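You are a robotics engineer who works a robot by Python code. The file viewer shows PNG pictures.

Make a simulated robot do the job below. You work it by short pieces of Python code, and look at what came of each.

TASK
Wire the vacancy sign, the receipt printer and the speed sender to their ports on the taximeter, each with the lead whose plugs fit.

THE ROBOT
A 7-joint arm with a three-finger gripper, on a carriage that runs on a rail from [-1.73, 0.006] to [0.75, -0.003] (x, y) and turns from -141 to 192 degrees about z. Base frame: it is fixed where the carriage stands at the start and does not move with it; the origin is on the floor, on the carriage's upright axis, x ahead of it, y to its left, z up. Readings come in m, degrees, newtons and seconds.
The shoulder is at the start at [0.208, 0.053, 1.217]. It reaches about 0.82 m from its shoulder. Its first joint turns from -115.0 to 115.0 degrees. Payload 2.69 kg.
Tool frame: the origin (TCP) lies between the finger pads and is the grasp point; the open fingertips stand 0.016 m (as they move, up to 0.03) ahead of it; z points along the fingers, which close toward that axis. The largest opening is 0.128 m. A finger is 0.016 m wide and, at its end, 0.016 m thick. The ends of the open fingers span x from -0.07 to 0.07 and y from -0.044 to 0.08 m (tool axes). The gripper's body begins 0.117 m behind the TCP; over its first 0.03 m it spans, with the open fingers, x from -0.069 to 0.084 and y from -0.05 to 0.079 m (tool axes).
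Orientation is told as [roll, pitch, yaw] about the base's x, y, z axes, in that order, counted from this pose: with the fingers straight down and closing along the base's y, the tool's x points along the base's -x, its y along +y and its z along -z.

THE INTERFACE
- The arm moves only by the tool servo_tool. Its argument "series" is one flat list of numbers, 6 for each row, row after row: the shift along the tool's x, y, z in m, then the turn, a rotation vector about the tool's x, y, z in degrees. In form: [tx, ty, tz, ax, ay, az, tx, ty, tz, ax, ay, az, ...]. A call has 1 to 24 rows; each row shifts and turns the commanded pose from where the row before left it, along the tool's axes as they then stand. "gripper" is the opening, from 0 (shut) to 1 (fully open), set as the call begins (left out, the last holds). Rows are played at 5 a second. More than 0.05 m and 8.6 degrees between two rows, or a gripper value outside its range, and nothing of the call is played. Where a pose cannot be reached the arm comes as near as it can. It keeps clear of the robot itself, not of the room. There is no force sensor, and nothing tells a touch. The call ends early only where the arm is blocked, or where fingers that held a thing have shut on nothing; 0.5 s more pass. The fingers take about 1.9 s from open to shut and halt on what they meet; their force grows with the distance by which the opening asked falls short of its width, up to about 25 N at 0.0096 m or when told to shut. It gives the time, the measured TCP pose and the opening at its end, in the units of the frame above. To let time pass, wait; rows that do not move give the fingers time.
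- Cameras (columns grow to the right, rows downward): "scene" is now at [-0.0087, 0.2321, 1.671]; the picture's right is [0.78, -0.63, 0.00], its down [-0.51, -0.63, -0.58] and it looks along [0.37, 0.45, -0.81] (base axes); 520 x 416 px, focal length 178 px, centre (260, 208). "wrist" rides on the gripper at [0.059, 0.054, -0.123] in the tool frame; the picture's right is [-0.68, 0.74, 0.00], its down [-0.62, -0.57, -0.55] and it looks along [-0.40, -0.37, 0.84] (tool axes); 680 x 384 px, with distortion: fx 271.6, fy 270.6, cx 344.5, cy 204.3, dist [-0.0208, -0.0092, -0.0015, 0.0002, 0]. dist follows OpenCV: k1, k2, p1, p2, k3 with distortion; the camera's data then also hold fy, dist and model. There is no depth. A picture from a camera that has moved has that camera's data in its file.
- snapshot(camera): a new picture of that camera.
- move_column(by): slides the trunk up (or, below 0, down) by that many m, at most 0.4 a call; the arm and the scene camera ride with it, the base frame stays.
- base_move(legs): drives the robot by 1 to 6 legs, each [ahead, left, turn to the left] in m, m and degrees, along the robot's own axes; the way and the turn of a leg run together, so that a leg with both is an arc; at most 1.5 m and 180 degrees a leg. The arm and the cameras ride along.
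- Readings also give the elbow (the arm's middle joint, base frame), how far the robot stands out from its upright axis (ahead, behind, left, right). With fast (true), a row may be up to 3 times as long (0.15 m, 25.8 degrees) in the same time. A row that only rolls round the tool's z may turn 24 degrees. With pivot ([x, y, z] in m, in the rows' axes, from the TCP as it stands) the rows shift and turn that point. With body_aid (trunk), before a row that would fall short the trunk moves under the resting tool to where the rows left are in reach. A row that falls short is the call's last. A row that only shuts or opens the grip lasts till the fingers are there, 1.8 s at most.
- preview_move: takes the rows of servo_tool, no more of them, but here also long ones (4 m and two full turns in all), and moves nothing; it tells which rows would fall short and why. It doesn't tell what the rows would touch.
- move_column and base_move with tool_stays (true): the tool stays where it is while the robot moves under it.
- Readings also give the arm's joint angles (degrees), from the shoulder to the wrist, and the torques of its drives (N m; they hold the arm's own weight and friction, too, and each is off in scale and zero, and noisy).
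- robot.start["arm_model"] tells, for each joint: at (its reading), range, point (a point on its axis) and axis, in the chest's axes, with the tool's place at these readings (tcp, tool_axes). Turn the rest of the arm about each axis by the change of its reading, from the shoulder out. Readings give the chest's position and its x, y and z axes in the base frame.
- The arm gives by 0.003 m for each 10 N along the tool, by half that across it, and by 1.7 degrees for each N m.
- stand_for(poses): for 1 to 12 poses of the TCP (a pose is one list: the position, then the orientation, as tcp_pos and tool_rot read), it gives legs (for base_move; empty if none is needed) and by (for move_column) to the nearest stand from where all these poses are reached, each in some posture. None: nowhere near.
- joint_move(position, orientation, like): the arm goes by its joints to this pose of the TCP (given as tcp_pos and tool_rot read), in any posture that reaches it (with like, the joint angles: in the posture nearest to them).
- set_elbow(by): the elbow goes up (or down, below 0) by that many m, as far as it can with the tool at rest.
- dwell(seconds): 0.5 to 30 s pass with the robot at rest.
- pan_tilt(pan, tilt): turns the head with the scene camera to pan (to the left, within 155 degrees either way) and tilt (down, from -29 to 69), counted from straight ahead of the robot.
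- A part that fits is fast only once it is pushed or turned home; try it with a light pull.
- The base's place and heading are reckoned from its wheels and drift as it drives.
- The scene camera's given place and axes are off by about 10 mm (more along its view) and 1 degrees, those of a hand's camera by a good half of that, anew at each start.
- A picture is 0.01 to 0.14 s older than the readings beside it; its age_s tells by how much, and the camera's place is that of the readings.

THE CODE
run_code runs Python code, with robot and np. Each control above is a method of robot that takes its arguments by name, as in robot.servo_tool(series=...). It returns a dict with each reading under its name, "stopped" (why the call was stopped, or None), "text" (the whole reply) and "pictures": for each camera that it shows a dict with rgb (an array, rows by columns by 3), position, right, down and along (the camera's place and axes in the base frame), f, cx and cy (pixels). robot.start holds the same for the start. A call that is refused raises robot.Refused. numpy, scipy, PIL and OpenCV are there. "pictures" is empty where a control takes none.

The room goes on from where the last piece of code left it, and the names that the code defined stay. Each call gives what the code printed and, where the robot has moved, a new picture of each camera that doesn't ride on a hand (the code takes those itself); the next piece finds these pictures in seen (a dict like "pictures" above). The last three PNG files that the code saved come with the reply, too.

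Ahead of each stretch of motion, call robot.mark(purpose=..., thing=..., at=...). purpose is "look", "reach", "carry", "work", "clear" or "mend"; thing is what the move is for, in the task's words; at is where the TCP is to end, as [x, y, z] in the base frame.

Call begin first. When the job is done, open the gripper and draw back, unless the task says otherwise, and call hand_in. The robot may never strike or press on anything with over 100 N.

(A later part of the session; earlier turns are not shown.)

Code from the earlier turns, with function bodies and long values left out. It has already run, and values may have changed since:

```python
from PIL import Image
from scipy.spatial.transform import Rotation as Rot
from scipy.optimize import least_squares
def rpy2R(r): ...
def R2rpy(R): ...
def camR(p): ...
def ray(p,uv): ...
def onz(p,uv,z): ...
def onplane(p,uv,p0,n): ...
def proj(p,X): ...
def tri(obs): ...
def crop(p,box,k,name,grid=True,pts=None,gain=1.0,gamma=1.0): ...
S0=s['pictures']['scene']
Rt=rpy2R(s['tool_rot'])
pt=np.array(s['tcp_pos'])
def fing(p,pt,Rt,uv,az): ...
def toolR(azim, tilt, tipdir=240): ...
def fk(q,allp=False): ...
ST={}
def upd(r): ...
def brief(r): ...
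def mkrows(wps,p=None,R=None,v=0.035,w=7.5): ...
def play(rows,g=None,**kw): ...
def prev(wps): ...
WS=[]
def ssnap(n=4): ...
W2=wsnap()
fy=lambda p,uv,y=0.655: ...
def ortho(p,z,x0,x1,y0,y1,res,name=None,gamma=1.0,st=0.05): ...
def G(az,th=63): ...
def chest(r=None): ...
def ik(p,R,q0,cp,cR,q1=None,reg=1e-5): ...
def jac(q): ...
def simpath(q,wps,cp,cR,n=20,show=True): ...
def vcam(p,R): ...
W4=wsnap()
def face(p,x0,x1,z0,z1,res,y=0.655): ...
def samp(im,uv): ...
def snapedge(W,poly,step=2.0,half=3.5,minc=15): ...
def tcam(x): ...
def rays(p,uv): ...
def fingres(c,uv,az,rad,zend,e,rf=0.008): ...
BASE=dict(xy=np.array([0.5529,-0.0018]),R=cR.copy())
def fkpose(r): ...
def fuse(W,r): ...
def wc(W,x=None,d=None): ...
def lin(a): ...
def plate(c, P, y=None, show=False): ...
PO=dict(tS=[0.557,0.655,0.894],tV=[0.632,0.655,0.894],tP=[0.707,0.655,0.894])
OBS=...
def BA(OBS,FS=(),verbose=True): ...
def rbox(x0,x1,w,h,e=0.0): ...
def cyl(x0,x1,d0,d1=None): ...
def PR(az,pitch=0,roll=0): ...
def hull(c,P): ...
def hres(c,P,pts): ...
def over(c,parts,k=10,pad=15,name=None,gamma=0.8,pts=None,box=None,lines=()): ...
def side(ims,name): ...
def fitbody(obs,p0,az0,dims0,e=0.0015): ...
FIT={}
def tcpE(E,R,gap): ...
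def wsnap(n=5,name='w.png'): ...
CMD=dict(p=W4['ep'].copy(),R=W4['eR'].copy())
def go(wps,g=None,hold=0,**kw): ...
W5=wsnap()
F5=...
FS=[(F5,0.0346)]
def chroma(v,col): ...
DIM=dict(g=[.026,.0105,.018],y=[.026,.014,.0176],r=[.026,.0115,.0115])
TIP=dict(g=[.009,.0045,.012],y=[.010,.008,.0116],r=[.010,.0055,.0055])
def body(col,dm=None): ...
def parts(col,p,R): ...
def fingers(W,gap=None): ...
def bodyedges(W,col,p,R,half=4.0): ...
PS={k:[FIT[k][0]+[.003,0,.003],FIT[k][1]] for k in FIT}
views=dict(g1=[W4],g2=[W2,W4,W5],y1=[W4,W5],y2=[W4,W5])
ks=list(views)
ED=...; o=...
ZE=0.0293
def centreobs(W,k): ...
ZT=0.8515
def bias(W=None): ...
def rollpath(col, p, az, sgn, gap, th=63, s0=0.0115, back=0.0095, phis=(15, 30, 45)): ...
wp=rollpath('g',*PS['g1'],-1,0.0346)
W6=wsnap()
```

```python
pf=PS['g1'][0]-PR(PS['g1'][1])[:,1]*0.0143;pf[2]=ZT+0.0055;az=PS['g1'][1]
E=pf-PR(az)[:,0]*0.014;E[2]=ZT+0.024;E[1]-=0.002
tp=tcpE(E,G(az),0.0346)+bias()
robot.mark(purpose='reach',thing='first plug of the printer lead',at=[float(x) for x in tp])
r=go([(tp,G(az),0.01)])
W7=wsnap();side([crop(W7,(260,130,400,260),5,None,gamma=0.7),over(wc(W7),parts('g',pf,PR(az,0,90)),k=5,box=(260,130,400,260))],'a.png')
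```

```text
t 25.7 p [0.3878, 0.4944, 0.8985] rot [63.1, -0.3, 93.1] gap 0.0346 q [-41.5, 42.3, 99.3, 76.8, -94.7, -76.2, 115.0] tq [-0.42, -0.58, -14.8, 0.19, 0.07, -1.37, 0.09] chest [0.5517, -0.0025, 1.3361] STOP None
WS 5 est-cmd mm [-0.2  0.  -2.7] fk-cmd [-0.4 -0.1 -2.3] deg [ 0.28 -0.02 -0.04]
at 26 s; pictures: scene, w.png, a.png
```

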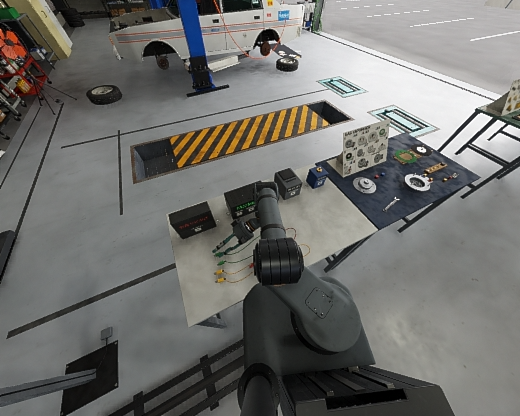

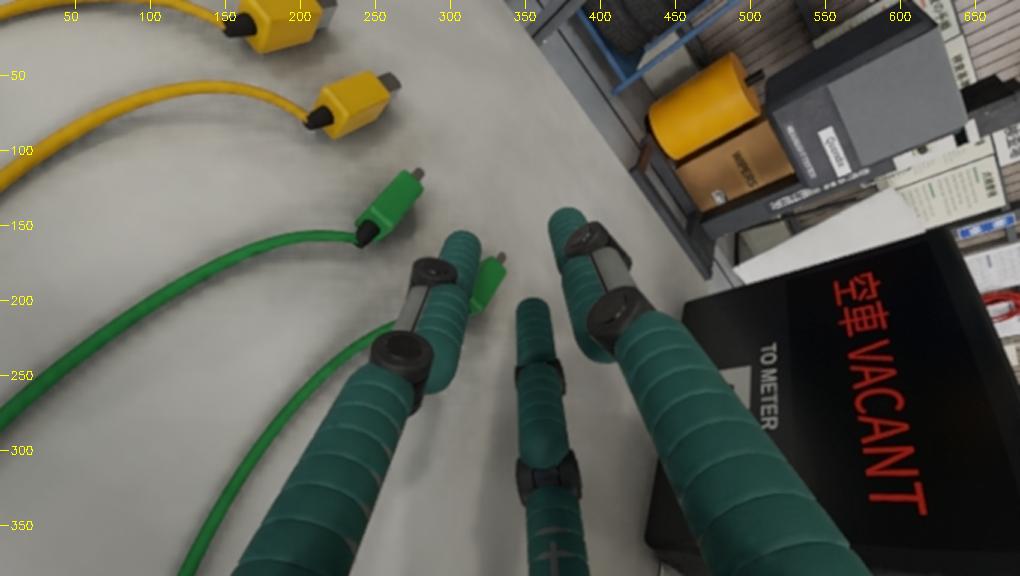

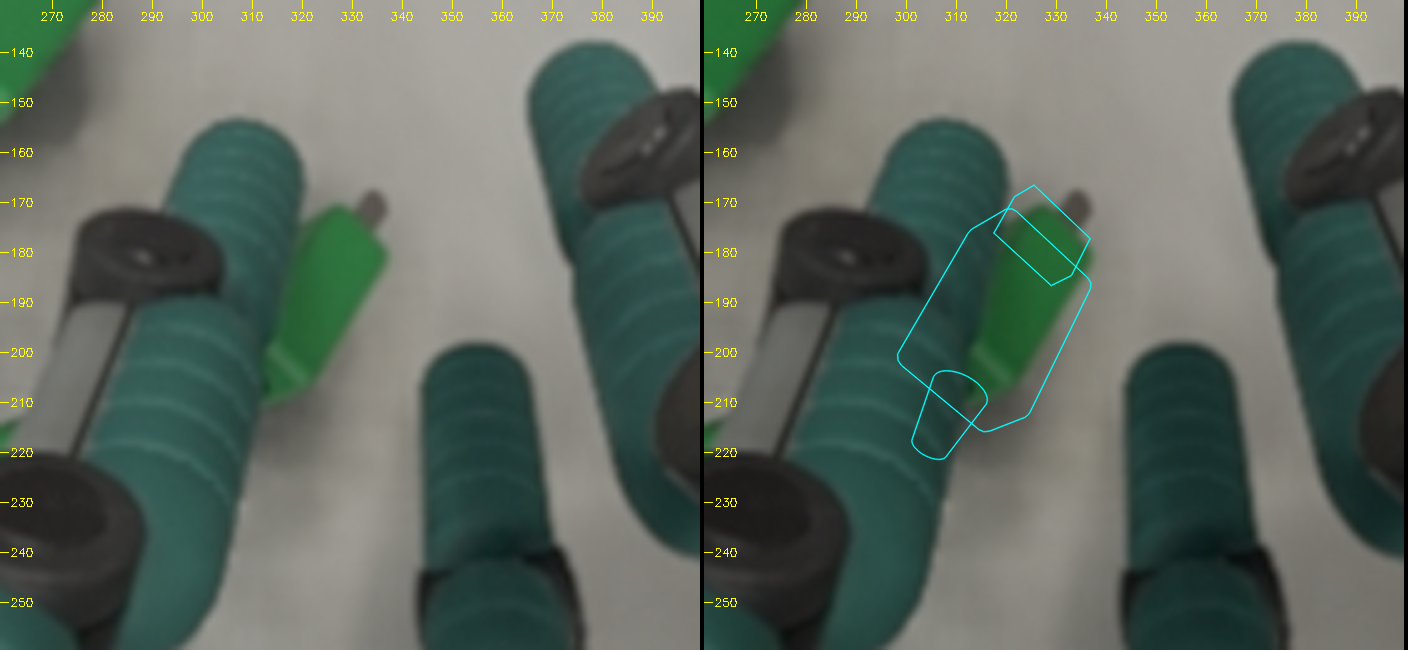

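```python
def fingers(W,gap=None):
    gap=W['r'].get('finger_gap',.1283) if gap is None else gap;rad=gap/2+.008;ze=0.016 if gap>.12 else ZE;out=[]
    for az in (90,210,330):
        e=np.array([np.cos(np.radians(az)),np.sin(np.radians(az)),0])
        for z0,z1,d,dr in ((ze-.036,ze,.0156,0),(ze-.08,ze-.03,.0165,.0005)):
            P=np.vstack([cyl(z0,z1-.0039,d),cyl(z0,z1-.0012,d-.0023),cyl(z0,z1,d-.0078)])[:,[1,2,0]]+e*(rad+dr);out.append(P@W['eR'].T+W['ep'])
    return out
def fittable(Ws,col,p,az,roll,its=4):
    p=np.array(p,float);p[2]=ZT+DIM[col][2 if roll==0 else 1]/2
    for it in range(its):
        ED=[bodyedges(W,col,p,PR(az,0,roll),6 if it<its-2 else 2.5) for W in Ws];cs=[wc(W) for W in Ws]
        o=least_squares(lambda x:np.concatenate([hres(c,body(col)@PR(az+x[2],0,roll).T+p+[x[0]*1e-3,x[1]*1e-3,0],pts) for c,pts in zip(cs,ED) if len(pts)]+[x*.02]),[0,0,0],loss='soft_l1',f_scale=.4)
        p=p+[o.x[0]*1e-3,o.x[1]*1e-3,0];az+=o.x[2]
    print(col,'front',p,'az',round(az,1),'rms',o.fun.std().round(2),len(o.fun));return p,az,ED
p,az,ED=fittable([W7],'g',PS['g1'][0]+[0,.007,0],183,0)
over(wc(W7),parts('g',p,PR(az)),k=10,pts=ED[0],name='a.png')
for W in (W4,W5,W6,W7): fittable([W],'g',*PS['g2'],0);fittable([W],'y',*PS['y1'],0)
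side([ortho(wc(W),ZT+.003,.33,.53,.40,.52,.0004,st=.02) for W in (W4,W5,W7)],'b.png')
```

```text
g front [0.3558 0.4915 0.8603] az 179.4 rms 0.16 50
g front [0.3574 0.4385 0.8603] az 183.5 rms 0.18 59
y front [0.333  0.4023 0.8603] az 173.0 rms 0.23 62
g front [0.3575 0.4386 0.8603] az 183.9 rms 0.25 84
y front [0.333  0.4027 0.8603] az 172.4 rms 0.22 97
g front [0.357  0.4388 0.8603] az 182.4 rms 0.26 98
y front [0.3325 0.4028 0.8603] az 172.5 rms 0.19 116
g front [0.3569 0.439  0.8603] az 184.0 rms 0.31 94
y front [0.3324 0.4031 0.8603] az 172.5 rms 0.22 107
at 26 s; pictures: a.png, b.png
```

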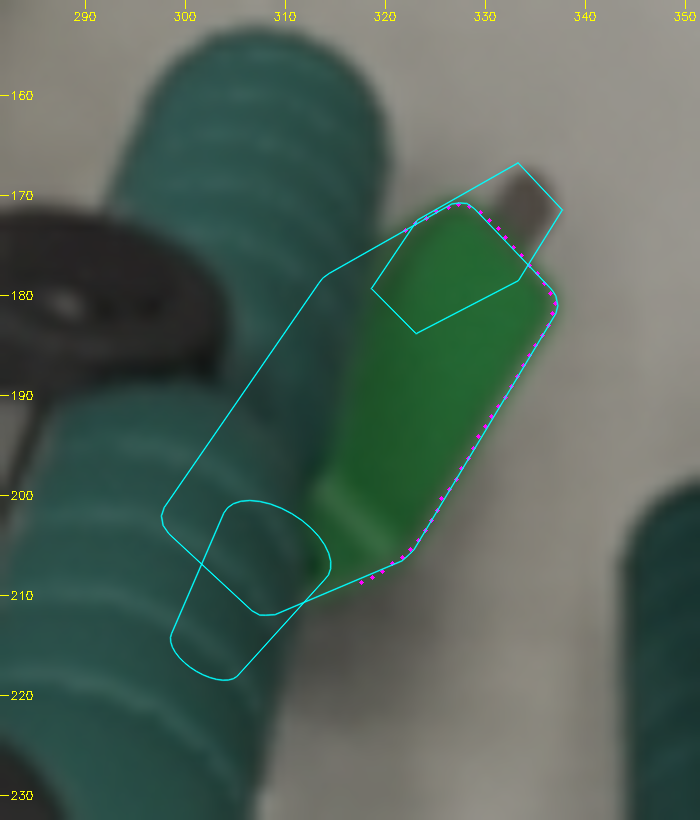

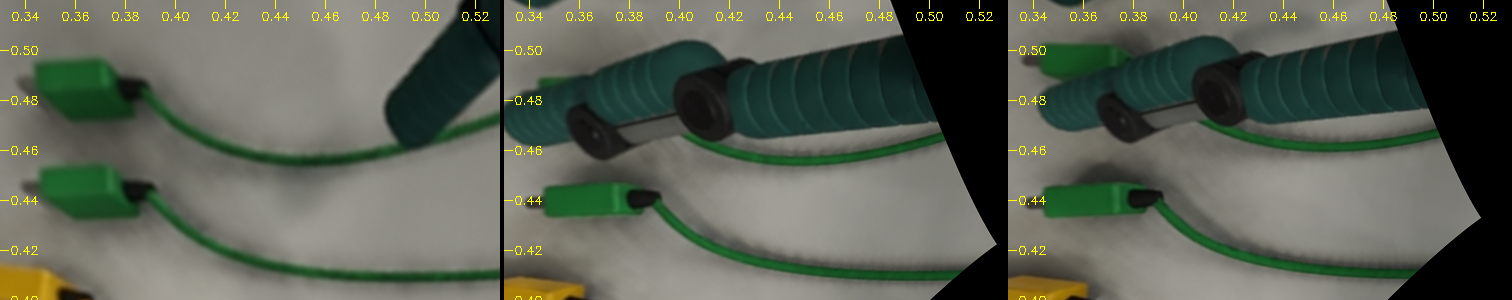

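```python
PS['g1']=[p,az]
BI=np.array([0.0002,0.0003,0.0019])
def presspath(col,p,az,sgn,fing,gap,th=63,pre=0.0015,u=0.0005,back=0.012,bi=None):
    # sgn: +1 tips the plug to its left; fing: +1 presses with the left finger, -1 with the right
    P=PR(az);a=P[:,0];l=P[:,1]*sgn;w,H=DIM[col][1:];R=G(az,th);hs=(gap/2+.008)*0.866;D=H+.008
    piv=np.r_[p[:2],ZT]-a*back+l*w/2
    xz=[(-u,D+.004),(-u,D-pre),(-u,D-pre)]
    for f in np.radians((12,24,36,48)): s_=u+.008*f;xz.append((D*np.sin(f)-s_*np.cos(f),D*np.cos(f)+s_*np.sin(f)-pre))
    xz.append((xz[-1][0]+.003,max(xz[-1][1],w+.0095)))
    return [(tcpE(piv+l*x-P[:,1]*fing*hs+[0,0,z-.0022],R,gap)+(BI if bi is None else bi),R,0.012 if i==0 else 0.004) for i,(x,z) in enumerate(xz)]
wp=presspath('g',p,180,-1,-1,0.0346)
wp.insert(0,(CMD['p']+[0,-0.004,0.004],None))
print(CMD['p'])
for x in wp: print(x[0])
robot.mark(purpose='mend',thing='roll the first printer plug flat',at=[float(x) for x in wp[-1][0]])
r=go(wp)
W8=wsnap();crop(W8,(270,130,420,270),7,'a.png',gamma=0.7);
```

```text
[0.3883 0.4939 0.9013]
[0.3883 0.4899 0.9053]
[0.3884 0.4749 0.9054]
[0.3884 0.4749 0.8999]
[0.3884 0.4749 0.8999]
[0.3884 0.4786 0.8998]
[0.3884 0.4823 0.8992]
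[0.3884 0.486  0.8982]
[0.3884 0.4896 0.8968]
[0.3884 0.4926 0.8968]
t 28.3 p [0.3888, 0.4919, 0.8949] rot [62.9, -0.2, 90.1] gap 0.0349 q [-45.1, 48.5, 98.7, 79.4, -93.6, -75.1, 112.8] tq [-1.26, -0.4, -13.62, 0.82, -0.04, -1.09, 0.04] chest [0.554, -0.0014, 1.3308] STOP None
WS 6 est-cmd mm [ 0.7 -0.9  1.1] fk-cmd [ 0.9 -1.   3.5] deg [ 0.19 -0.1   0.02]
at 29 s; pictures: scene, w.png, a.png
```

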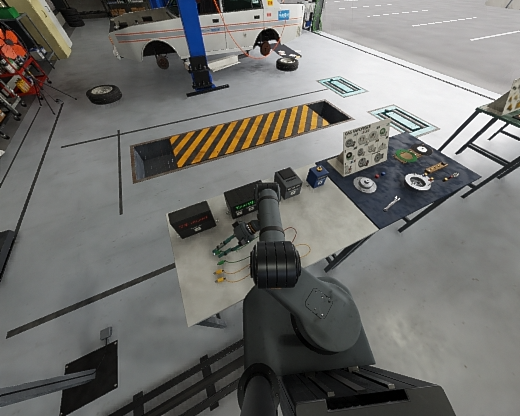

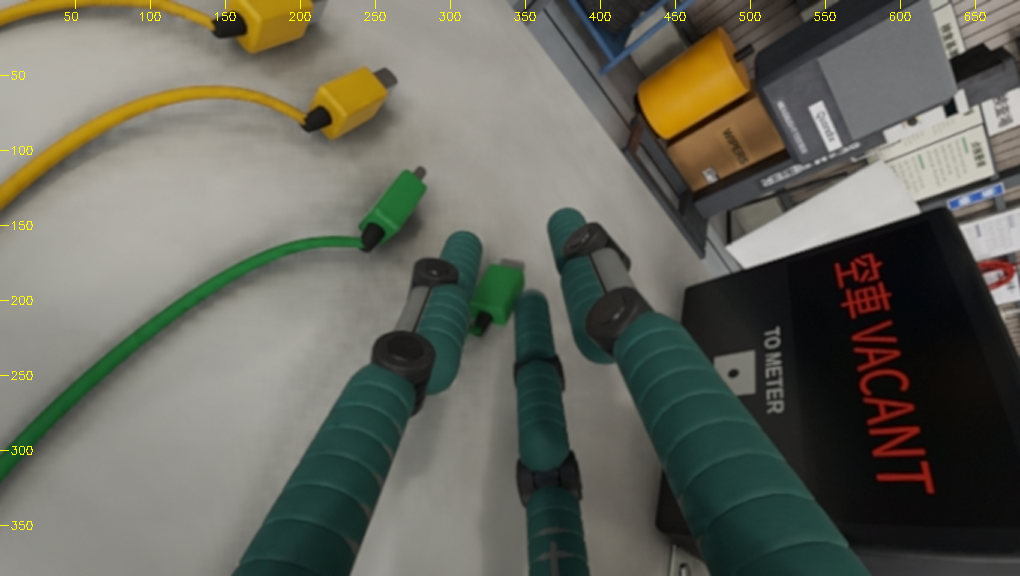

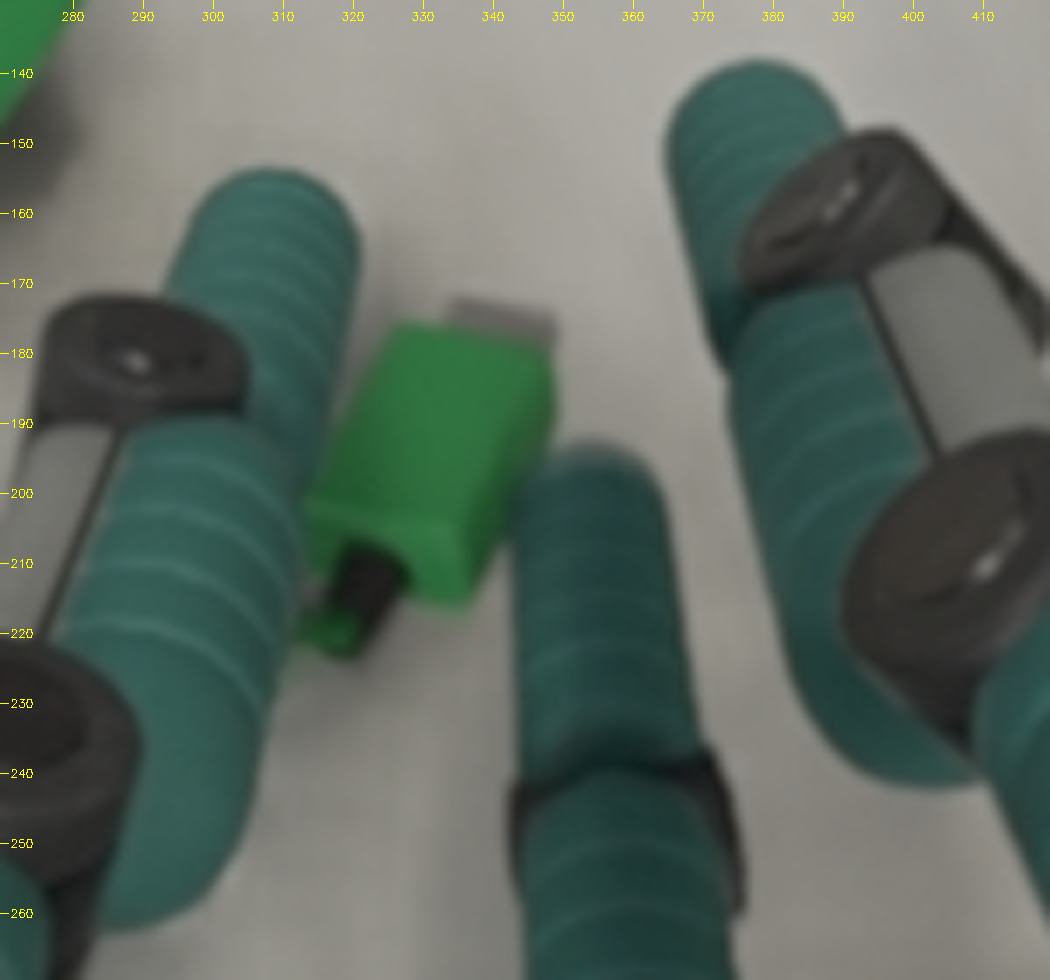

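```python
print(ST['r']['text'])
r=robot.dwell(seconds=0.5);upd(r);print(r['text'])
W9=wsnap(name=None)
def fitfree(W,col,p,R,its=4,prior=None,half=5):
    c=wc(W);p=np.array(p,float)
    for it in range(its):
        pts=bodyedges(W,col,p,R,half if it<its-2 else 2.5)
        def mk(x): return p+x[:3]*1e-3,R@Rot.from_rotvec(np.radians(x[3:])).as_matrix()
        def f(x):
            a,b=mk(x);e=[hres(c,body(col)@b.T+a,pts),x*.02]
            if prior: e.append(prior(a,b))
            return np.concatenate(e)
        o=least_squares(f,np.zeros(6),loss='soft_l1',f_scale=.4);p,R=mk(o.x)
    e=Rot.from_matrix(R).as_euler('ZYX',degrees=True)*[1,-1,1]
    print(col,'front',p,'az,pitch,roll',e.round(1),'rms',o.fun[:len(pts)].std().round(2),len(pts));return p,R,pts
fittable([W9],'g',*PS['g2'],0);fittable([W9],'y',*PS['y1'],0)
p,R,pts=fitfree(W9,'g',[0.356,0.502,0.86],PR(180,0,55),prior=lambda a,b:[((body('g')@b.T+a)[:,2].min()-ZT)*5e3,b[2,0]*100])
side([crop(W9,(290,140,400,250),6,None,gamma=0.7),over(wc(W9),parts('g',p,R)+fingers(W9)[::2],k=6,box=(290,140,400,250),pts=pts)],'a.png')
```

```text
time_s: 28.3
tcp_pos: [0.3888, 0.4919, 0.8949]
tool_rot: [62.9, -0.2, 90.1]
finger_gap: 0.0349
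joint angles: [-45.1, 48.5, 98.7, 79.4, -93.6, -75.1, 112.8]
joint torques: [-1.26, -0.4, -13.62, 0.82, -0.04, -1.09, 0.04]
elbow: [0.6198, 0.4533, 1.2529]
joints allow a turn about the tool's z of: [60.0, -250.0]
trunk travel left (down, up): [-0.954, 0.036]
robot x, y, heading: [0.5517, 0.001, 69.6]
stands out: [0.544, 0.978, 2.38, 0.425]
chest position: [0.554, -0.0014, 1.3308]
chest axes: [[0.3502, 0.9367, 0.0001], [-0.9367, 0.3502, 0.0002], [0.0001, -0.0001, 1.0]]
head pan, tilt: [-4.9, 54.1]
time_s: 29.5
tcp_pos: [0.3885, 0.4901, 0.894]
tool_rot: [62.9, -0.1, 90.1]
finger_gap: 0.0344
joint angles: [-45.2, 48.4, 98.7, 79.4, -93.6, -75.1, 112.8]
joint torques: [-0.46, 0.03, -14.43, 0.39, 0.09, -1.3, 0.1]
elbow: [0.6175, 0.4509, 1.2547]
trunk travel left (down, up): [-0.948, 0.042]
robot x, y, heading: [0.5517, 0.001, 69.6]
stands out: [0.544, 0.978, 2.38, 0.425]
chest position: [0.5538, -0.0012, 1.3308]
chest axes: [[0.3502, 0.9367, 0.0], [-0.9367, 0.3502, 0.0], [0.0, 0.0, 1.0]]
head pan, tilt: [-4.9, 54.1]
WS 7 est-cmd mm [-0.  -1.9 -2.6] fk-cmd [-0.3 -1.5 -2.5] deg [ 0.13 -0.11  0.09]
g front [0.3573 0.4385 0.8603] az 183.4 rms 0.26 97
y front [0.3328 0.4025 0.8603] az 172.5 rms 0.25 111
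g front [0.3548 0.4968 0.8614] az,pitch,roll [179.4   0.5  39.2] rms 0.33 68
at 30 s; pictures: scene, a.png
```

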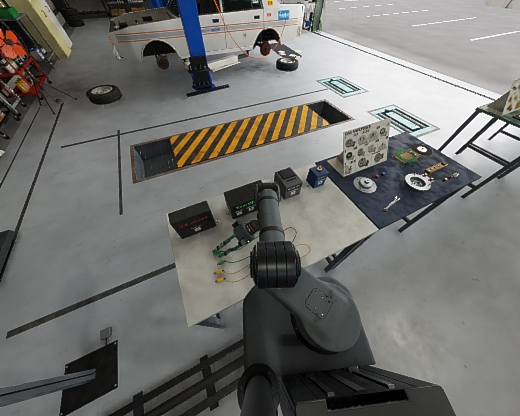

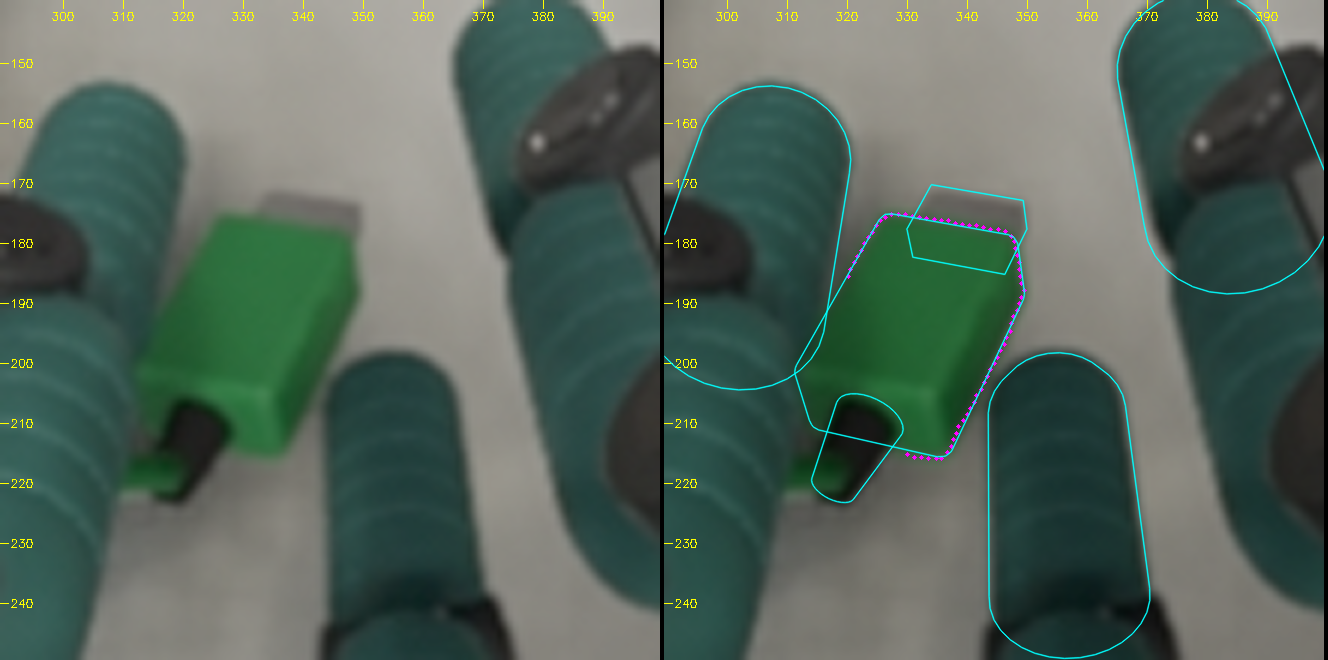

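```python
def fkpose(r):
    z=1.2376+(0.136-r['trunk travel left (down, up)'][1]);zc=r['chest position'][2]
    if abs(z-zc)>0.003: z=zc+0.0005
    p,R=fk(r['joint angles']);return np.r_[BASE['xy'],z]+BASE['R']@p,Rot.from_matrix(BASE['R']@R).as_matrix()
tp=CMD['p']+[0.002,0.012,0]
robot.mark(purpose='reach',thing='first plug of the printer lead',at=[float(x) for x in tp])
r=go([(tp,None,0.006)])
W10=wsnap(name=None)
crop(W10,(270,130,420,270),7,'a.png',gamma=0.7);
```

```text
t 30.5 p [0.3909, 0.5037, 0.8934] rot [63.0, -0.1, 90.2] gap 0.0344 q [-43.5, 45.7, 99.3, 76.2, -93.3, -76.4, 116.0] tq [-0.12, -0.48, -14.15, 0.02, 0.28, -1.31, 0.06] chest [0.554, -0.0013, 1.3308] STOP None
WS 8 est-cmd mm [ 0.7 -0.7 -3.1] fk-cmd [ 0.5 -0.5 -3.1] deg [ 0.12 -0.11  0.13]
at 31 s; pictures: scene, a.png
```

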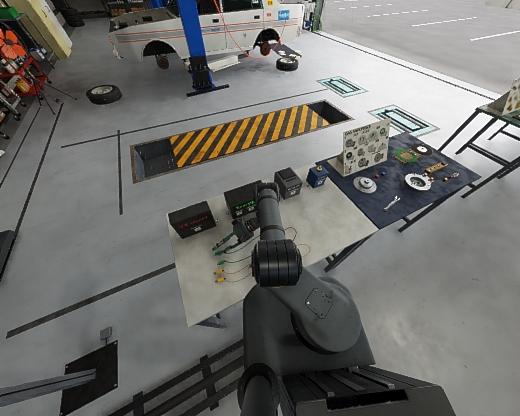

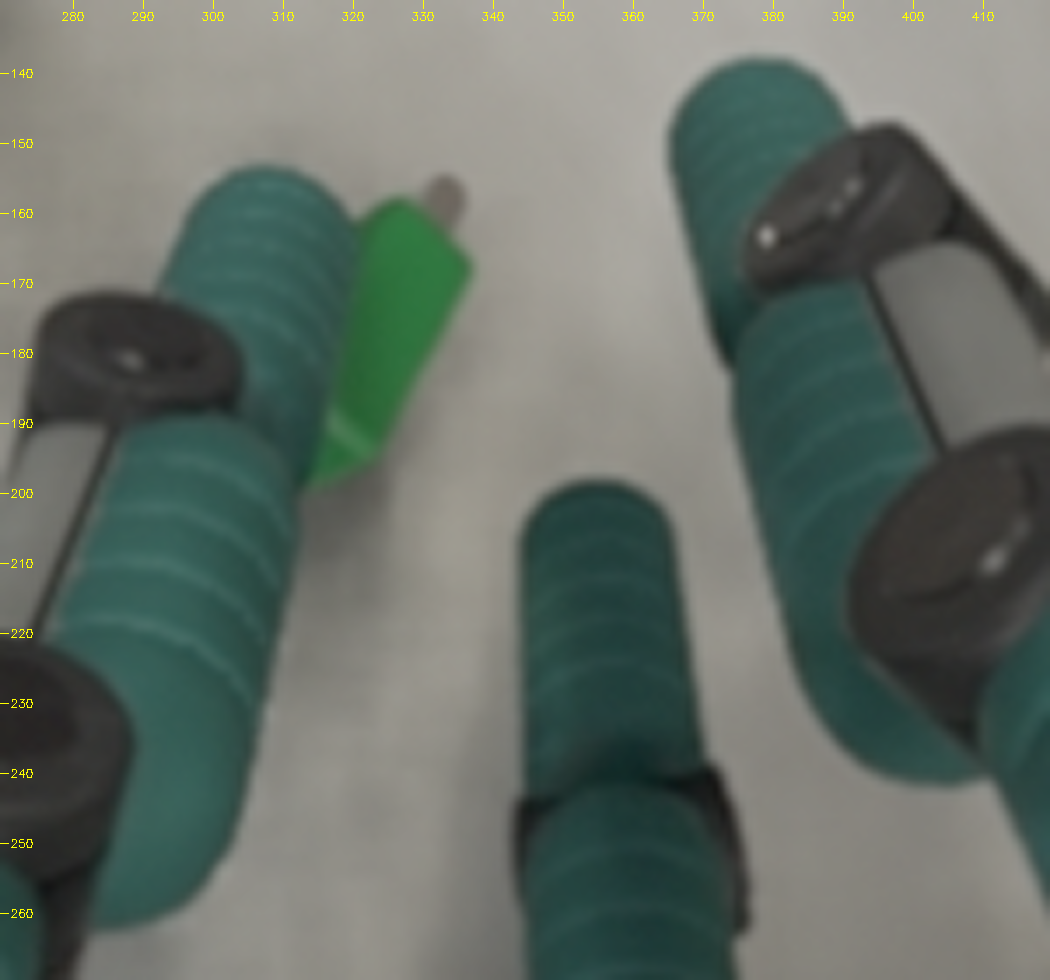

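```python
p,az,ED=fittable([W10],'g',[0.355,0.491,0.86],180,0);PS['g1']=[p,az]
print([wc(W)['position'] for W in (W6,W7,W9,W10)])
Image.fromarray(np.vstack([ortho(wc(W),ZT+.003,.34,.53,.43,.50,.0002,st=.02) for W in (W7,W9,W10)])).save('b.png')
side([crop(W,(180,170,350,280),4,None) for W in (W7,W9)],'a.png')
```

```text
g front [0.3552 0.4962 0.8603] az 180.1 rms 0.2 51
[array([0.4781, 0.4559, 1.0045]), array([0.482 , 0.4397, 1.0023]), array([0.4791, 0.4317, 0.998 ]), array([0.4819, 0.445 , 0.9975])]
at 31 s; pictures: b.png, a.png
```

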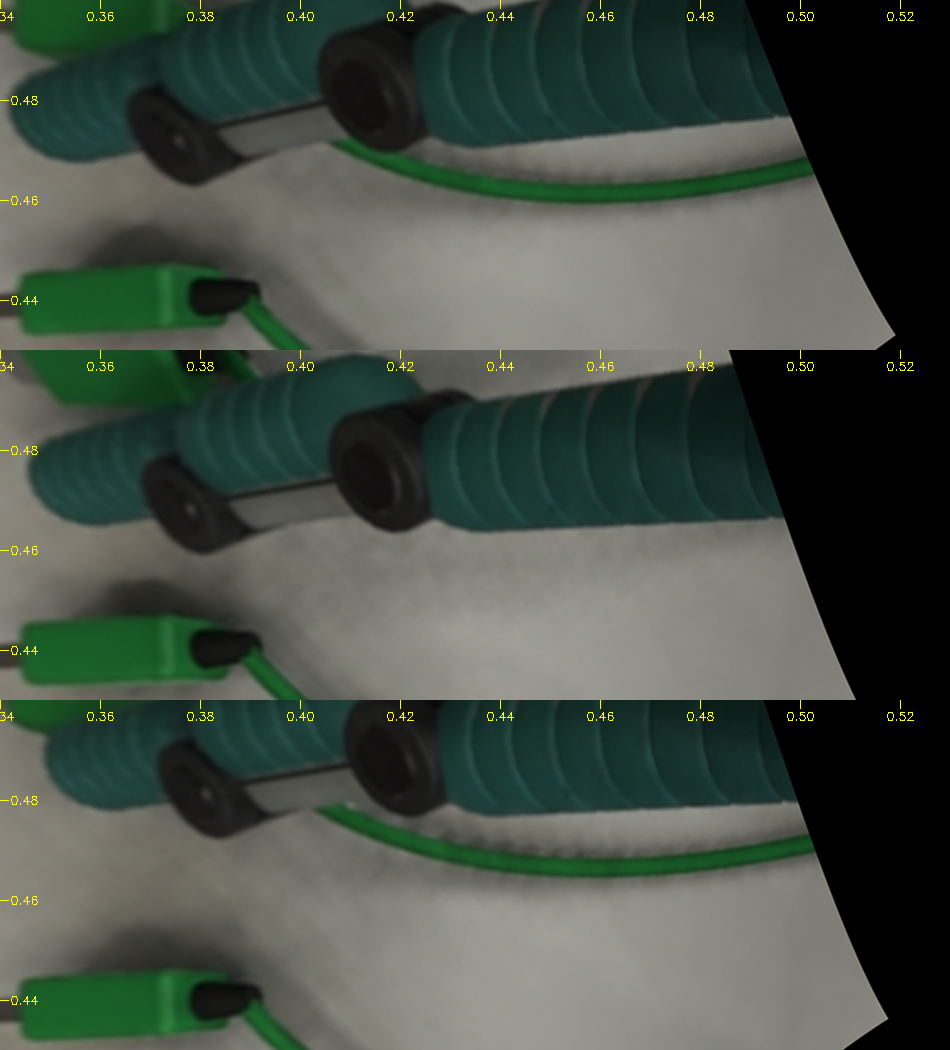

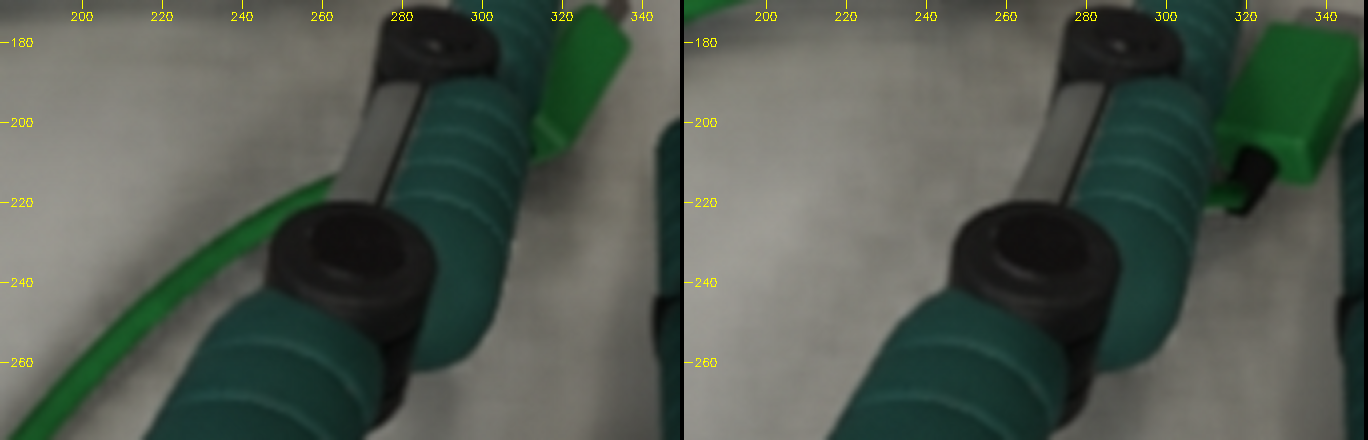

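```python
def ring(p,R,z,r_): a=np.linspace(0,2*np.pi,60);return np.c_[r_*np.cos(a),r_*np.sin(a),np.full(60,z)]@R.T+p
ln=[ring(pt,Rt,z,r_) for z,r_ in ((-.117,.045),(-.16,.045),(-.2,.045))]+[np.array([[.072*np.cos(a),.072*np.sin(a),z] for z in (.016,-.06)])@Rt.T+pt for a in np.radians((90,210,330))]
over(S0,[],k=8,box=(400,190,520,310),lines=ln,gamma=0.6,name='a.png')
S2=ssnap()
Image.fromarray(np.vstack([crop(S2,(200,160,310,260),9,None,gamma=0.55)])).save('b.png')
crop(W5,(200,200,560,384),3,'c.png',gamma=0.6);
```

```text
at 31 s; pictures: a.png, b.png, c.png
```

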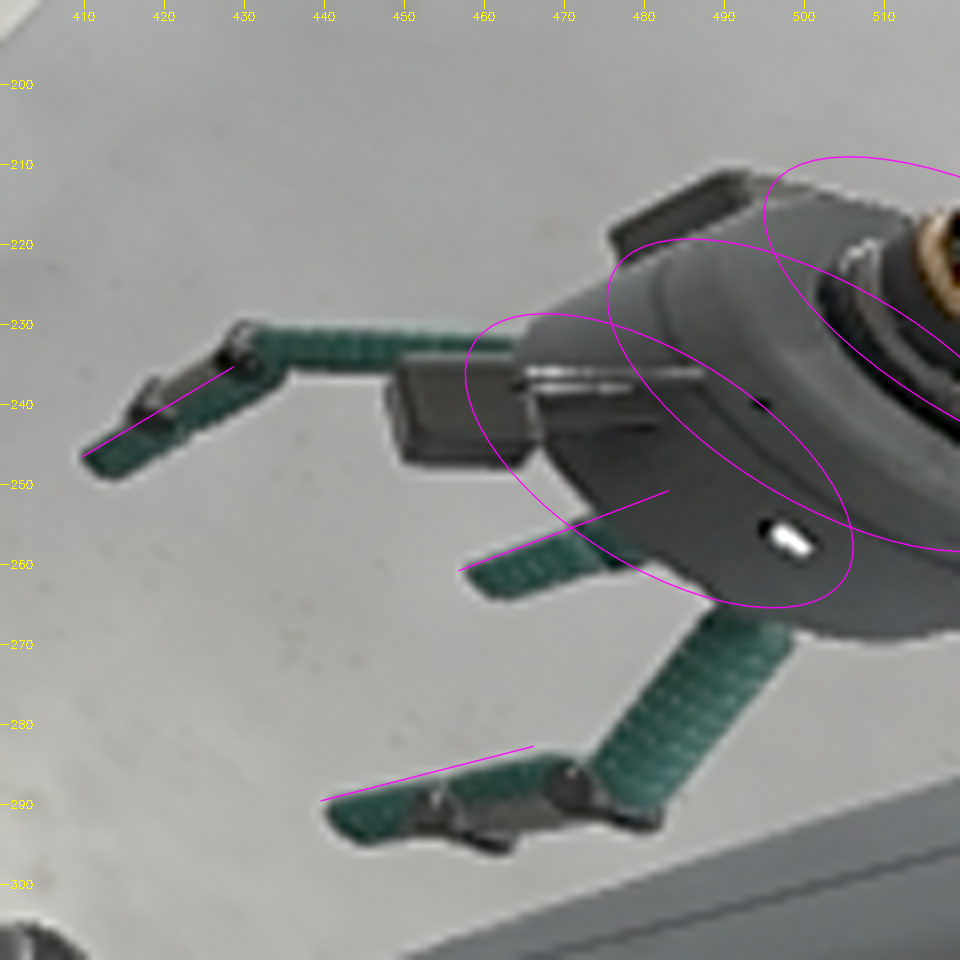

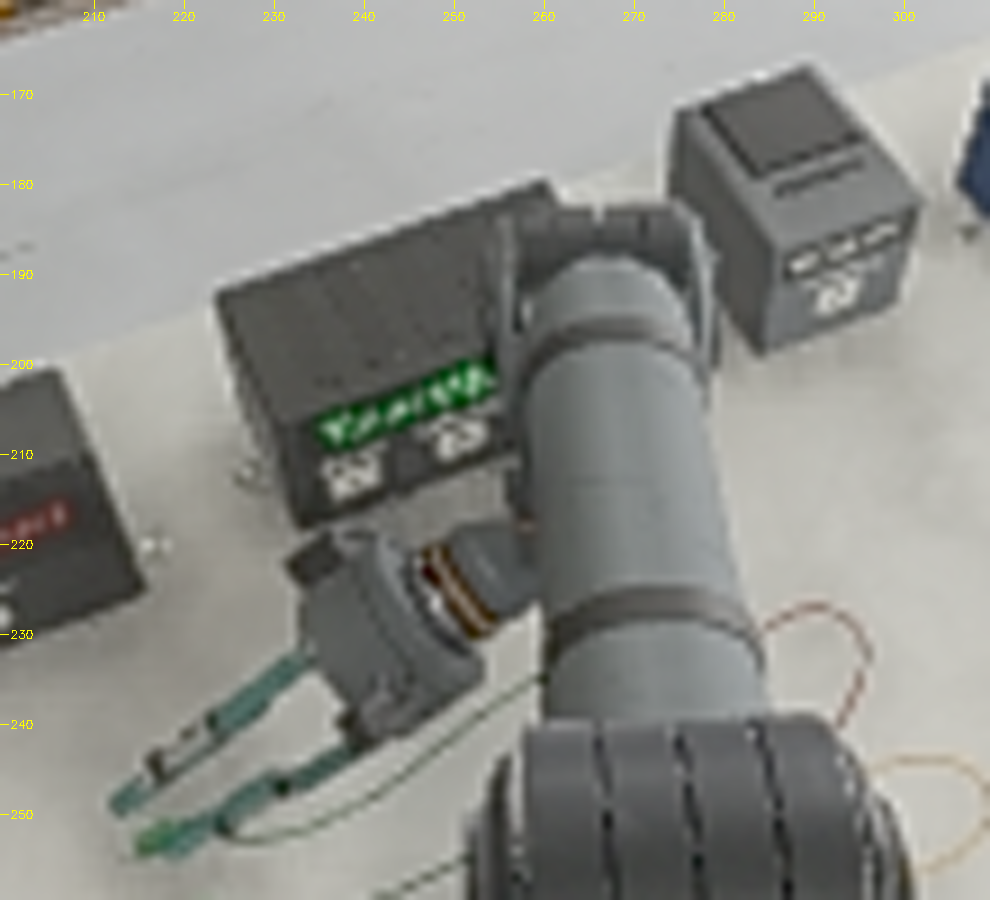

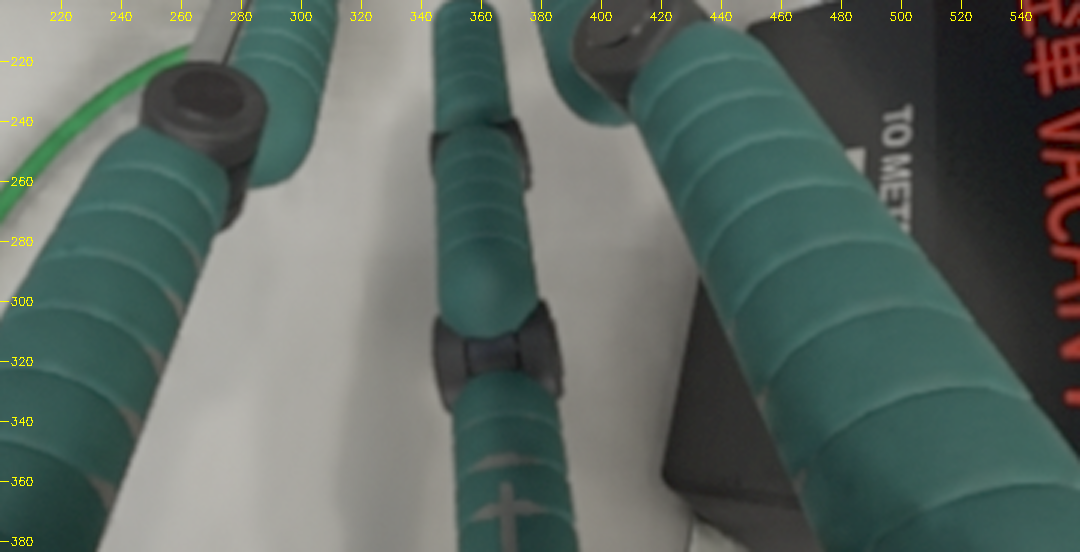

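```python
def toolcam(S,p,R):
    c={k:S[k] for k in ('f','cx','cy')};M=R.T@camR(S);c.update(position=R.T@(S['position']-p),right=M[:,0],down=M[:,1],along=M[:,2]);return c
A_=toolcam(S0,pt,Rt);B_=toolcam(S2,W10['ep'],W10['eR'])
print('top finger tip',proj(B_,[0,.025,.027]),'seen (212.5,249.5)')
off=np.array([212.5,249.5])-proj(B_,[0,.025,.027])
for a,b in (((476.5,219),(231.7,222.7)),((492,211),(236.5,218.7))): print(tri([(A_,np.array(a)-[3,2.5]),(B_,np.array(b)-off)]))
TH=63;RG_=toolR(0,TH,330)
def GP(az): return PR(az)@RG_
RI=PR(90,-3.5,-90)@RG_;print(RI,R2rpy(RI))
cp,cR=chest()
T=dict(g1=([0.395,0.496,0.88],GP(180)),g2=([0.395,0.44,0.88],GP(183)),y2=([0.365,0.36,0.88],GP(172)),r2=([0.545,0.34,0.88],GP(205)),tP=([0.69,0.60,0.90],RI),pr=([0.90,0.61,0.90],RI),tV=([0.615,0.60,0.90],RI),snd=([1.11,0.61,0.90],RI),sign=([0.29,0.61,0.92],PR(90,0,-70)@RG_),tS=([0.545,0.60,0.905],PR(90,0,-70)@RG_))
for bx,cz in ((0.553,1.33),(0.553,1.25),(0.75,1.25)):
  print('base',bx,cz)
  for k,(p,R) in T.items():
    out=[]
    for q1 in (-80,-40,0,40):
        q,e=min([ik(p,R,[q1,-q1,95,80,a,90,b],[bx,0,cz],cR,q1) for a,b in ((40,0),(110,-100))],key=lambda t:t[1])
        out.append(str(q.round().astype(int)) if e<1e-3 else '-')
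    print('  ',k,*out)
```

```text
top finger tip [214.8891 249.0011] seen (212.5,249.5)
(array([-0.0509,  0.0456, -0.1365]), [array([-0.1,  0.1]), array([ 0. , -0.1])])
(array([-0.0553,  0.0432, -0.1681]), [array([-0.3,  0.3]), array([ 0.1, -0.1])])
[[-0.7716  0.4455  0.454 ]
 [ 0.423  -0.1737  0.8893]
 [ 0.4751  0.8783 -0.0544]] [ 86.456   28.3636 -28.7286]
base 0.553 1.33
   g1 [-80  89 120  18  17 106  32] [-40  42 101  77  45  75  11] [  0 -17 101  84  69  74   4] [ 40 -71 105  58  71  72  29]
   g2 [-80  92 107  53  21  90  20] [-40  46 101  88  46  70   2] [  0 -17 101  94  71  73  -7] [ 40 -72 102  74  76  74  14]
   y2 [-80 102 101  92  44  66  -1] [-40  56 107 111  69  60 -29] [  0 -28 110 114  90  97 -42] [ 40 -88 102 101 104  92 -16]
   r2 - [-40  65 103  67  -7  86   8] [  0  10 101  87  19  67   7] [ 40 -50 101  77  32  76  11]
   tP [-80  89 122  62 142 110 -97] [ -40   35  124   81  134  145 -114] - -
   pr - [-40  78 125  44 121  92 -83] [   0   22  121   71  123  122 -107] [ 40 -45 121  65 154 114 -98]
   tV [ -80   72  121   69  154  119 -100] - - -
   snd - - - -
   sign - - - -
   tS - - - -
base 0.553 1.25
   g1 [-80  89  92  63  25  92  25] [-40  42  85  97  48  73   8] [  0 -17  84 103  70  74   1] [ 40 -71  87  82  74  72  22]
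   g2 [-80  92  88  78  25  85  17] [-40  46  85 107  48  68   0] [  0 -17  85 113  72  74 -11] [ 40 -72  85  94  78  74  10]
   y2 [-80 102  85 112  47  64  -4] [-40  56  93 130  74  60 -36] [  0 -28  97 134  89 102 -50] [ 40 -88  87 120 103  96 -21]
   r2 [-80 107 101  38 -29 128  -4] [-40  65  86  88  -5  81   9] [  0  10  84 106  21  64   5] [ 40 -50  85  97  34  73   8]
   tP [ -80   90  103   91  132  126 -107] - - -
   pr [-80 116 119  24 126  65 -58] [-40  78 103  79 114 108 -98] [   0   22  104   98  111  139 -121] [  40  -45  104   94  145  130 -105]
   tV [ -80   72  104   97  144  136 -108] [ -40    7  109  107  162  152 -100] - -
   snd - - [  0  45 112  41 115  79 -66] [ 40 -10 107  59 130  88 -82]
   sign - - - -
   tS [-80  56  98 106 163 128 -76] - - -
base 0.75 1.25
   g1 [-80  61  87  84  63  75  19] [-40   5  85 101  86  76   2] [  0 -52  86  89 100  71  15] [ 40 -96  99  44  86  55  57]
   g2 [-80  61  85  97  66  74   7] [-40   3  85 111  88  80  -9] [  0 -57  85  99 103  77   5] [  40 -100   92   64   96   59   39]
   y2 [-80  52  89 124  91  90 -29] [-40 -22  92 129 105 117 -35] [  0 -81  85 114 131  97  -7] [  40 -118   86   87  135   66   15]
   r2 [-80  83  85  91  18  77  11] [-40  32  85 114  46  62  -6] [  0 -33  85 113  68  71 -11] [ 40 -84  86  90  66  74  14]
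   tP - - - -
   pr [ -80   91  103   88  134  120 -104] - - -
   tV - - - -
   snd - [-40  79 104  76 115 105 -94] [   0   24  104   96  111  135 -118] [  40  -42  103   93  142  129 -106]
   sign - - - -
   tS - - - -
at 31 s; pictures: none, as the robot has not moved
```

```python
A=([0.56,0.48,1.06],G(180,25));qA=simpath(ST['q'],[(CMD['p']+[.02,0,.04],CMD['R']),A],cp,cR)
B=([0.56,0.48,1.06],toolR(180,25,330));qB,e=ik(*B,np.r_[qA[:4],50,35,10],cp,cR,qA[0]);print(qB.round(),e)
for t in np.linspace(0,1,6):
    p,R,pts=fk(qA+(qB-qA)*t,True);print((cp+cR@p).round(3),(cR@R[:,2]).round(2))
for bx,cz in ((0.42,1.33),(0.42,1.28),(0.38,1.28)):
    print(bx,cz);c2=np.array([bx,0,cz])
    q=simpath(qB,[T['g1'],([0.55,0.55,0.95],PR(135,0,-30)@RG_),T['tP'],([0.55,0.55,0.95],PR(135,0,-30)@RG_),T['g2']],c2,cR)
```

```text
[0.41  0.505 0.937] [-44.  49.  90.  85. -96. -77. 116.] margin 56
[0.56 0.48 1.06] [ -46.   56.   42.  118. -133.  -45.  129.] margin 29
[-46.  56.  42. 118.  23.  45.  46.] 2.9601144642661058e-06
[0.56 0.48 1.06] [-0.42 -0.   -0.91]
[0.616 0.581 1.06 ] [-0.22  0.36 -0.91]
[0.701 0.589 1.057] [ 0.08  0.39 -0.92]
[0.732 0.525 1.043] [ 0.19  0.16 -0.97]
[0.671 0.464 1.034] [-0.03 -0.06 -1.  ]
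[0.56 0.48 1.06] [-0.42 -0.   -0.91]
0.42 1.33
[0.395 0.496 0.88 ] [-21.  37. 103.  66.  27.  83.  16.] margin 30
[0.55 0.55 0.95] [-34.  80.  90.  95.  63.  78. -31.] margin 52
[0.69 0.6  0.9 ] [-55.  86. 122.  56. 123. 103. -93.] margin 33
[0.55 0.55 0.95] [-35.  81.  90.  94.  62.  78. -30.] margin 36
[0.395 0.44  0.88 ] [-24.  44. 101.  76.  23.  76.  11.] margin 53
0.42 1.28
[0.395 0.496 0.88 ] [-25.  41.  93.  79.  27.  81.  14.] margin 30
[0.55 0.55 0.95] [-36.  82.  80. 104.  62.  78. -30.] margin 43
[0.69 0.6  0.9 ] [-62.  94. 110.  71. 121. 107. -96.] margin 36
[0.55 0.55 0.95] [-36.  83.  80. 104.  62.  78. -29.] margin 36
[0.395 0.44  0.88 ] [-26.  48.  91.  88.  23.  75.  10.] margin 43
0.38 1.28
[0.395 0.496 0.88 ] [-18.  38.  94.  74.  21.  85.  16.] margin 30
[0.55 0.55 0.95] [-29.  77.  80.  99.  58.  79. -25.] margin 48
[0.69 0.6  0.9 ] [-55.  91. 110.  68. 118. 103. -93.] margin 39
[0.55 0.55 0.95] [-29.  78.  80.  99.  58.  79. -25.] margin 39
[0.395 0.44  0.88 ] [-20.  45.  92.  84.  18.  79.  11.] margin 48
at 31 s; pictures: none, as the robot has not moved
```

```python
A=([0.56,0.48,1.05],G(180,15));B=([0.56,0.48,1.05],toolR(180,15,330))
robot.mark(purpose='mend',thing='new wrist posture for the printer plug',at=[0.41,0.48,1.01])
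r=go([(CMD['p']+[.008,-.003,.025],CMD['R'],.015),A],g=0.2)
cp,cR=chest();qB,e=ik(*B,np.r_[ST['q'][:4],30,35,30],cp,cR,ST['q'][0]);print(qB.round(),e)
r=robot.joint_move(position=B[0],orientation=[float(x) for x in R2rpy(B[1])],like=[float(x) for x in qB]);upd(r);brief(r)
def slide(dx,**kw):
    h=np.radians(ST['r']['robot x, y, heading'][2]+0.21)
    r=robot.base_move(legs=[[float(dx*np.cos(h)),float(-dx*np.sin(h)),0.0]],**kw);upd(r);brief(r);print(r['robot x, y, heading']);return r
r=slide(-0.15);C1=r['chest position']
r=robot.move_column(by=-0.04);upd(r);print(r['text'])
```

```text
t 32.9 p [0.5578, 0.478, 1.048] rot [15.2, -0.2, 89.8] gap 0.0248 q [-47.8, 51.9, 39.2, 123.7, -140.1, -31.3, 133.7] tq [-0.15, -0.15, -12.56, -1.64, 0.12, -0.4, 0.04] chest [0.5527, -0.0019, 1.33] STOP None
[-48.  52.  39. 123.  22.  32.  59.] 2.1904769072813875e-06
t 36.9 p [0.5599, 0.4799, 1.0496] rot [-7.6, 13.1, -30.9] gap 0.0248 q [-48.2, 52.6, 39.3, 122.4, 22.0, 32.3, 59.0] tq [-0.15, 0.26, -13.09, -1.49, 0.15, 0.47, -0.04] chest [0.5532, -0.0027, 1.3323] STOP None
t 38.9 p [0.4059, 0.4804, 1.0494] rot [-7.6, 13.1, -30.9] gap 0.0248 q [-48.2, 52.6, 39.4, 122.4, 21.9, 32.3, 59.0] tq [-0.42, 0.03, -13.1, -1.8, 0.25, 0.51, -0.01] chest [0.3977, -0.0015, 1.3321] STOP None
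[0.3973, -0.0026, 69.4]
time_s: 40.0
tcp_pos: [0.4074, 0.4801, 1.0113]
tool_rot: [-7.6, 13.1, -30.9]
finger_gap: 0.0248
joint angles: [-48.4, 52.9, 39.5, 122.3, 21.9, 32.3, 58.9]
joint torques: [-1.18, 0.09, -12.48, -1.65, 0.25, 0.35, -0.03]
elbow: [0.4345, 0.3833, 1.4905]
trunk travel left (down, up): [-0.908, 0.082]
robot x, y, heading: [0.3971, -0.0026, 69.4]
stands out: [0.556, 0.926, 2.234, 0.57]
chest position: [0.3971, -0.0012, 1.2927]
chest axes: [[0.3508, 0.9364, 0.0001], [-0.9364, 0.3508, 0.0001], [0.0001, -0.0001, 1.0]]
head pan, tilt: [-4.9, 54.1]
at 40 s; pictures: scene
```

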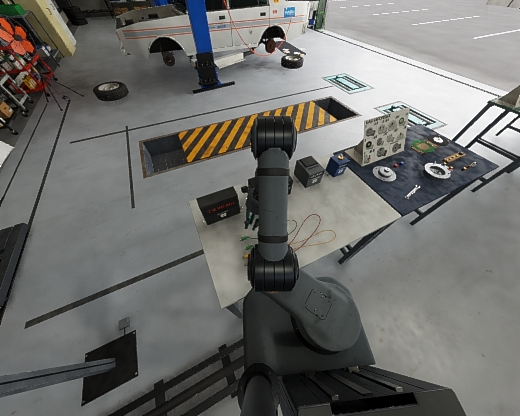

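```python
def rebase(xy=None):
    cp,cR=chest();BASE['xy']=np.array(xy if xy is not None else [cp[0],-0.0018]);BASE['R']=cR;CMD['p'],CMD['R']=fkpose(ST['r'])
rebase([0.3978,-0.0018])
ET=np.array([np.cos(np.radians(330)),np.sin(np.radians(330)),0])
def Etool(gap): return -ET*(gap/2+.008)/2+[0,0,ZE]
def tcpE(E,R,gap): return np.array(E)-R@Etool(gap)
W11=wsnap(name='a.png')
p,az=PS['g1'];E=p-PR(az)[:,0]*0.020;E[2]=ZT+0.032
wp=[(tcpE(E,GP(az),0.0248),GP(az),0.02)];prev(wp)
robot.mark(purpose='reach',thing='first plug of the printer lead',at=[float(x) for x in wp[0][0]])
r=go(wp)
W12=wsnap()
```

```text
WS 9 est-cmd mm [ 0.4 -0.1  0.3] fk-cmd [0. 0. 0.] deg [-0.04  0.08  0.01]
7 every row is in reach
t 42.2 p [0.3977, 0.4964, 0.9084] rot [-44.5, 50.6, -51.5] gap 0.0248 q [-20.2, 38.1, 89.9, 79.4, 23.9, 82.9, 14.9] tq [-0.95, 0.14, -15.42, 0.44, 0.34, 1.37, 0.0] chest [0.3973, -0.0008, 1.2927] STOP None
WS 10 est-cmd mm [1.  0.1 1.8] fk-cmd [ 0.5 -0.   1.5] deg [0.07 0.07 0.21]
at 42 s; pictures: scene, a.png, w.png
```

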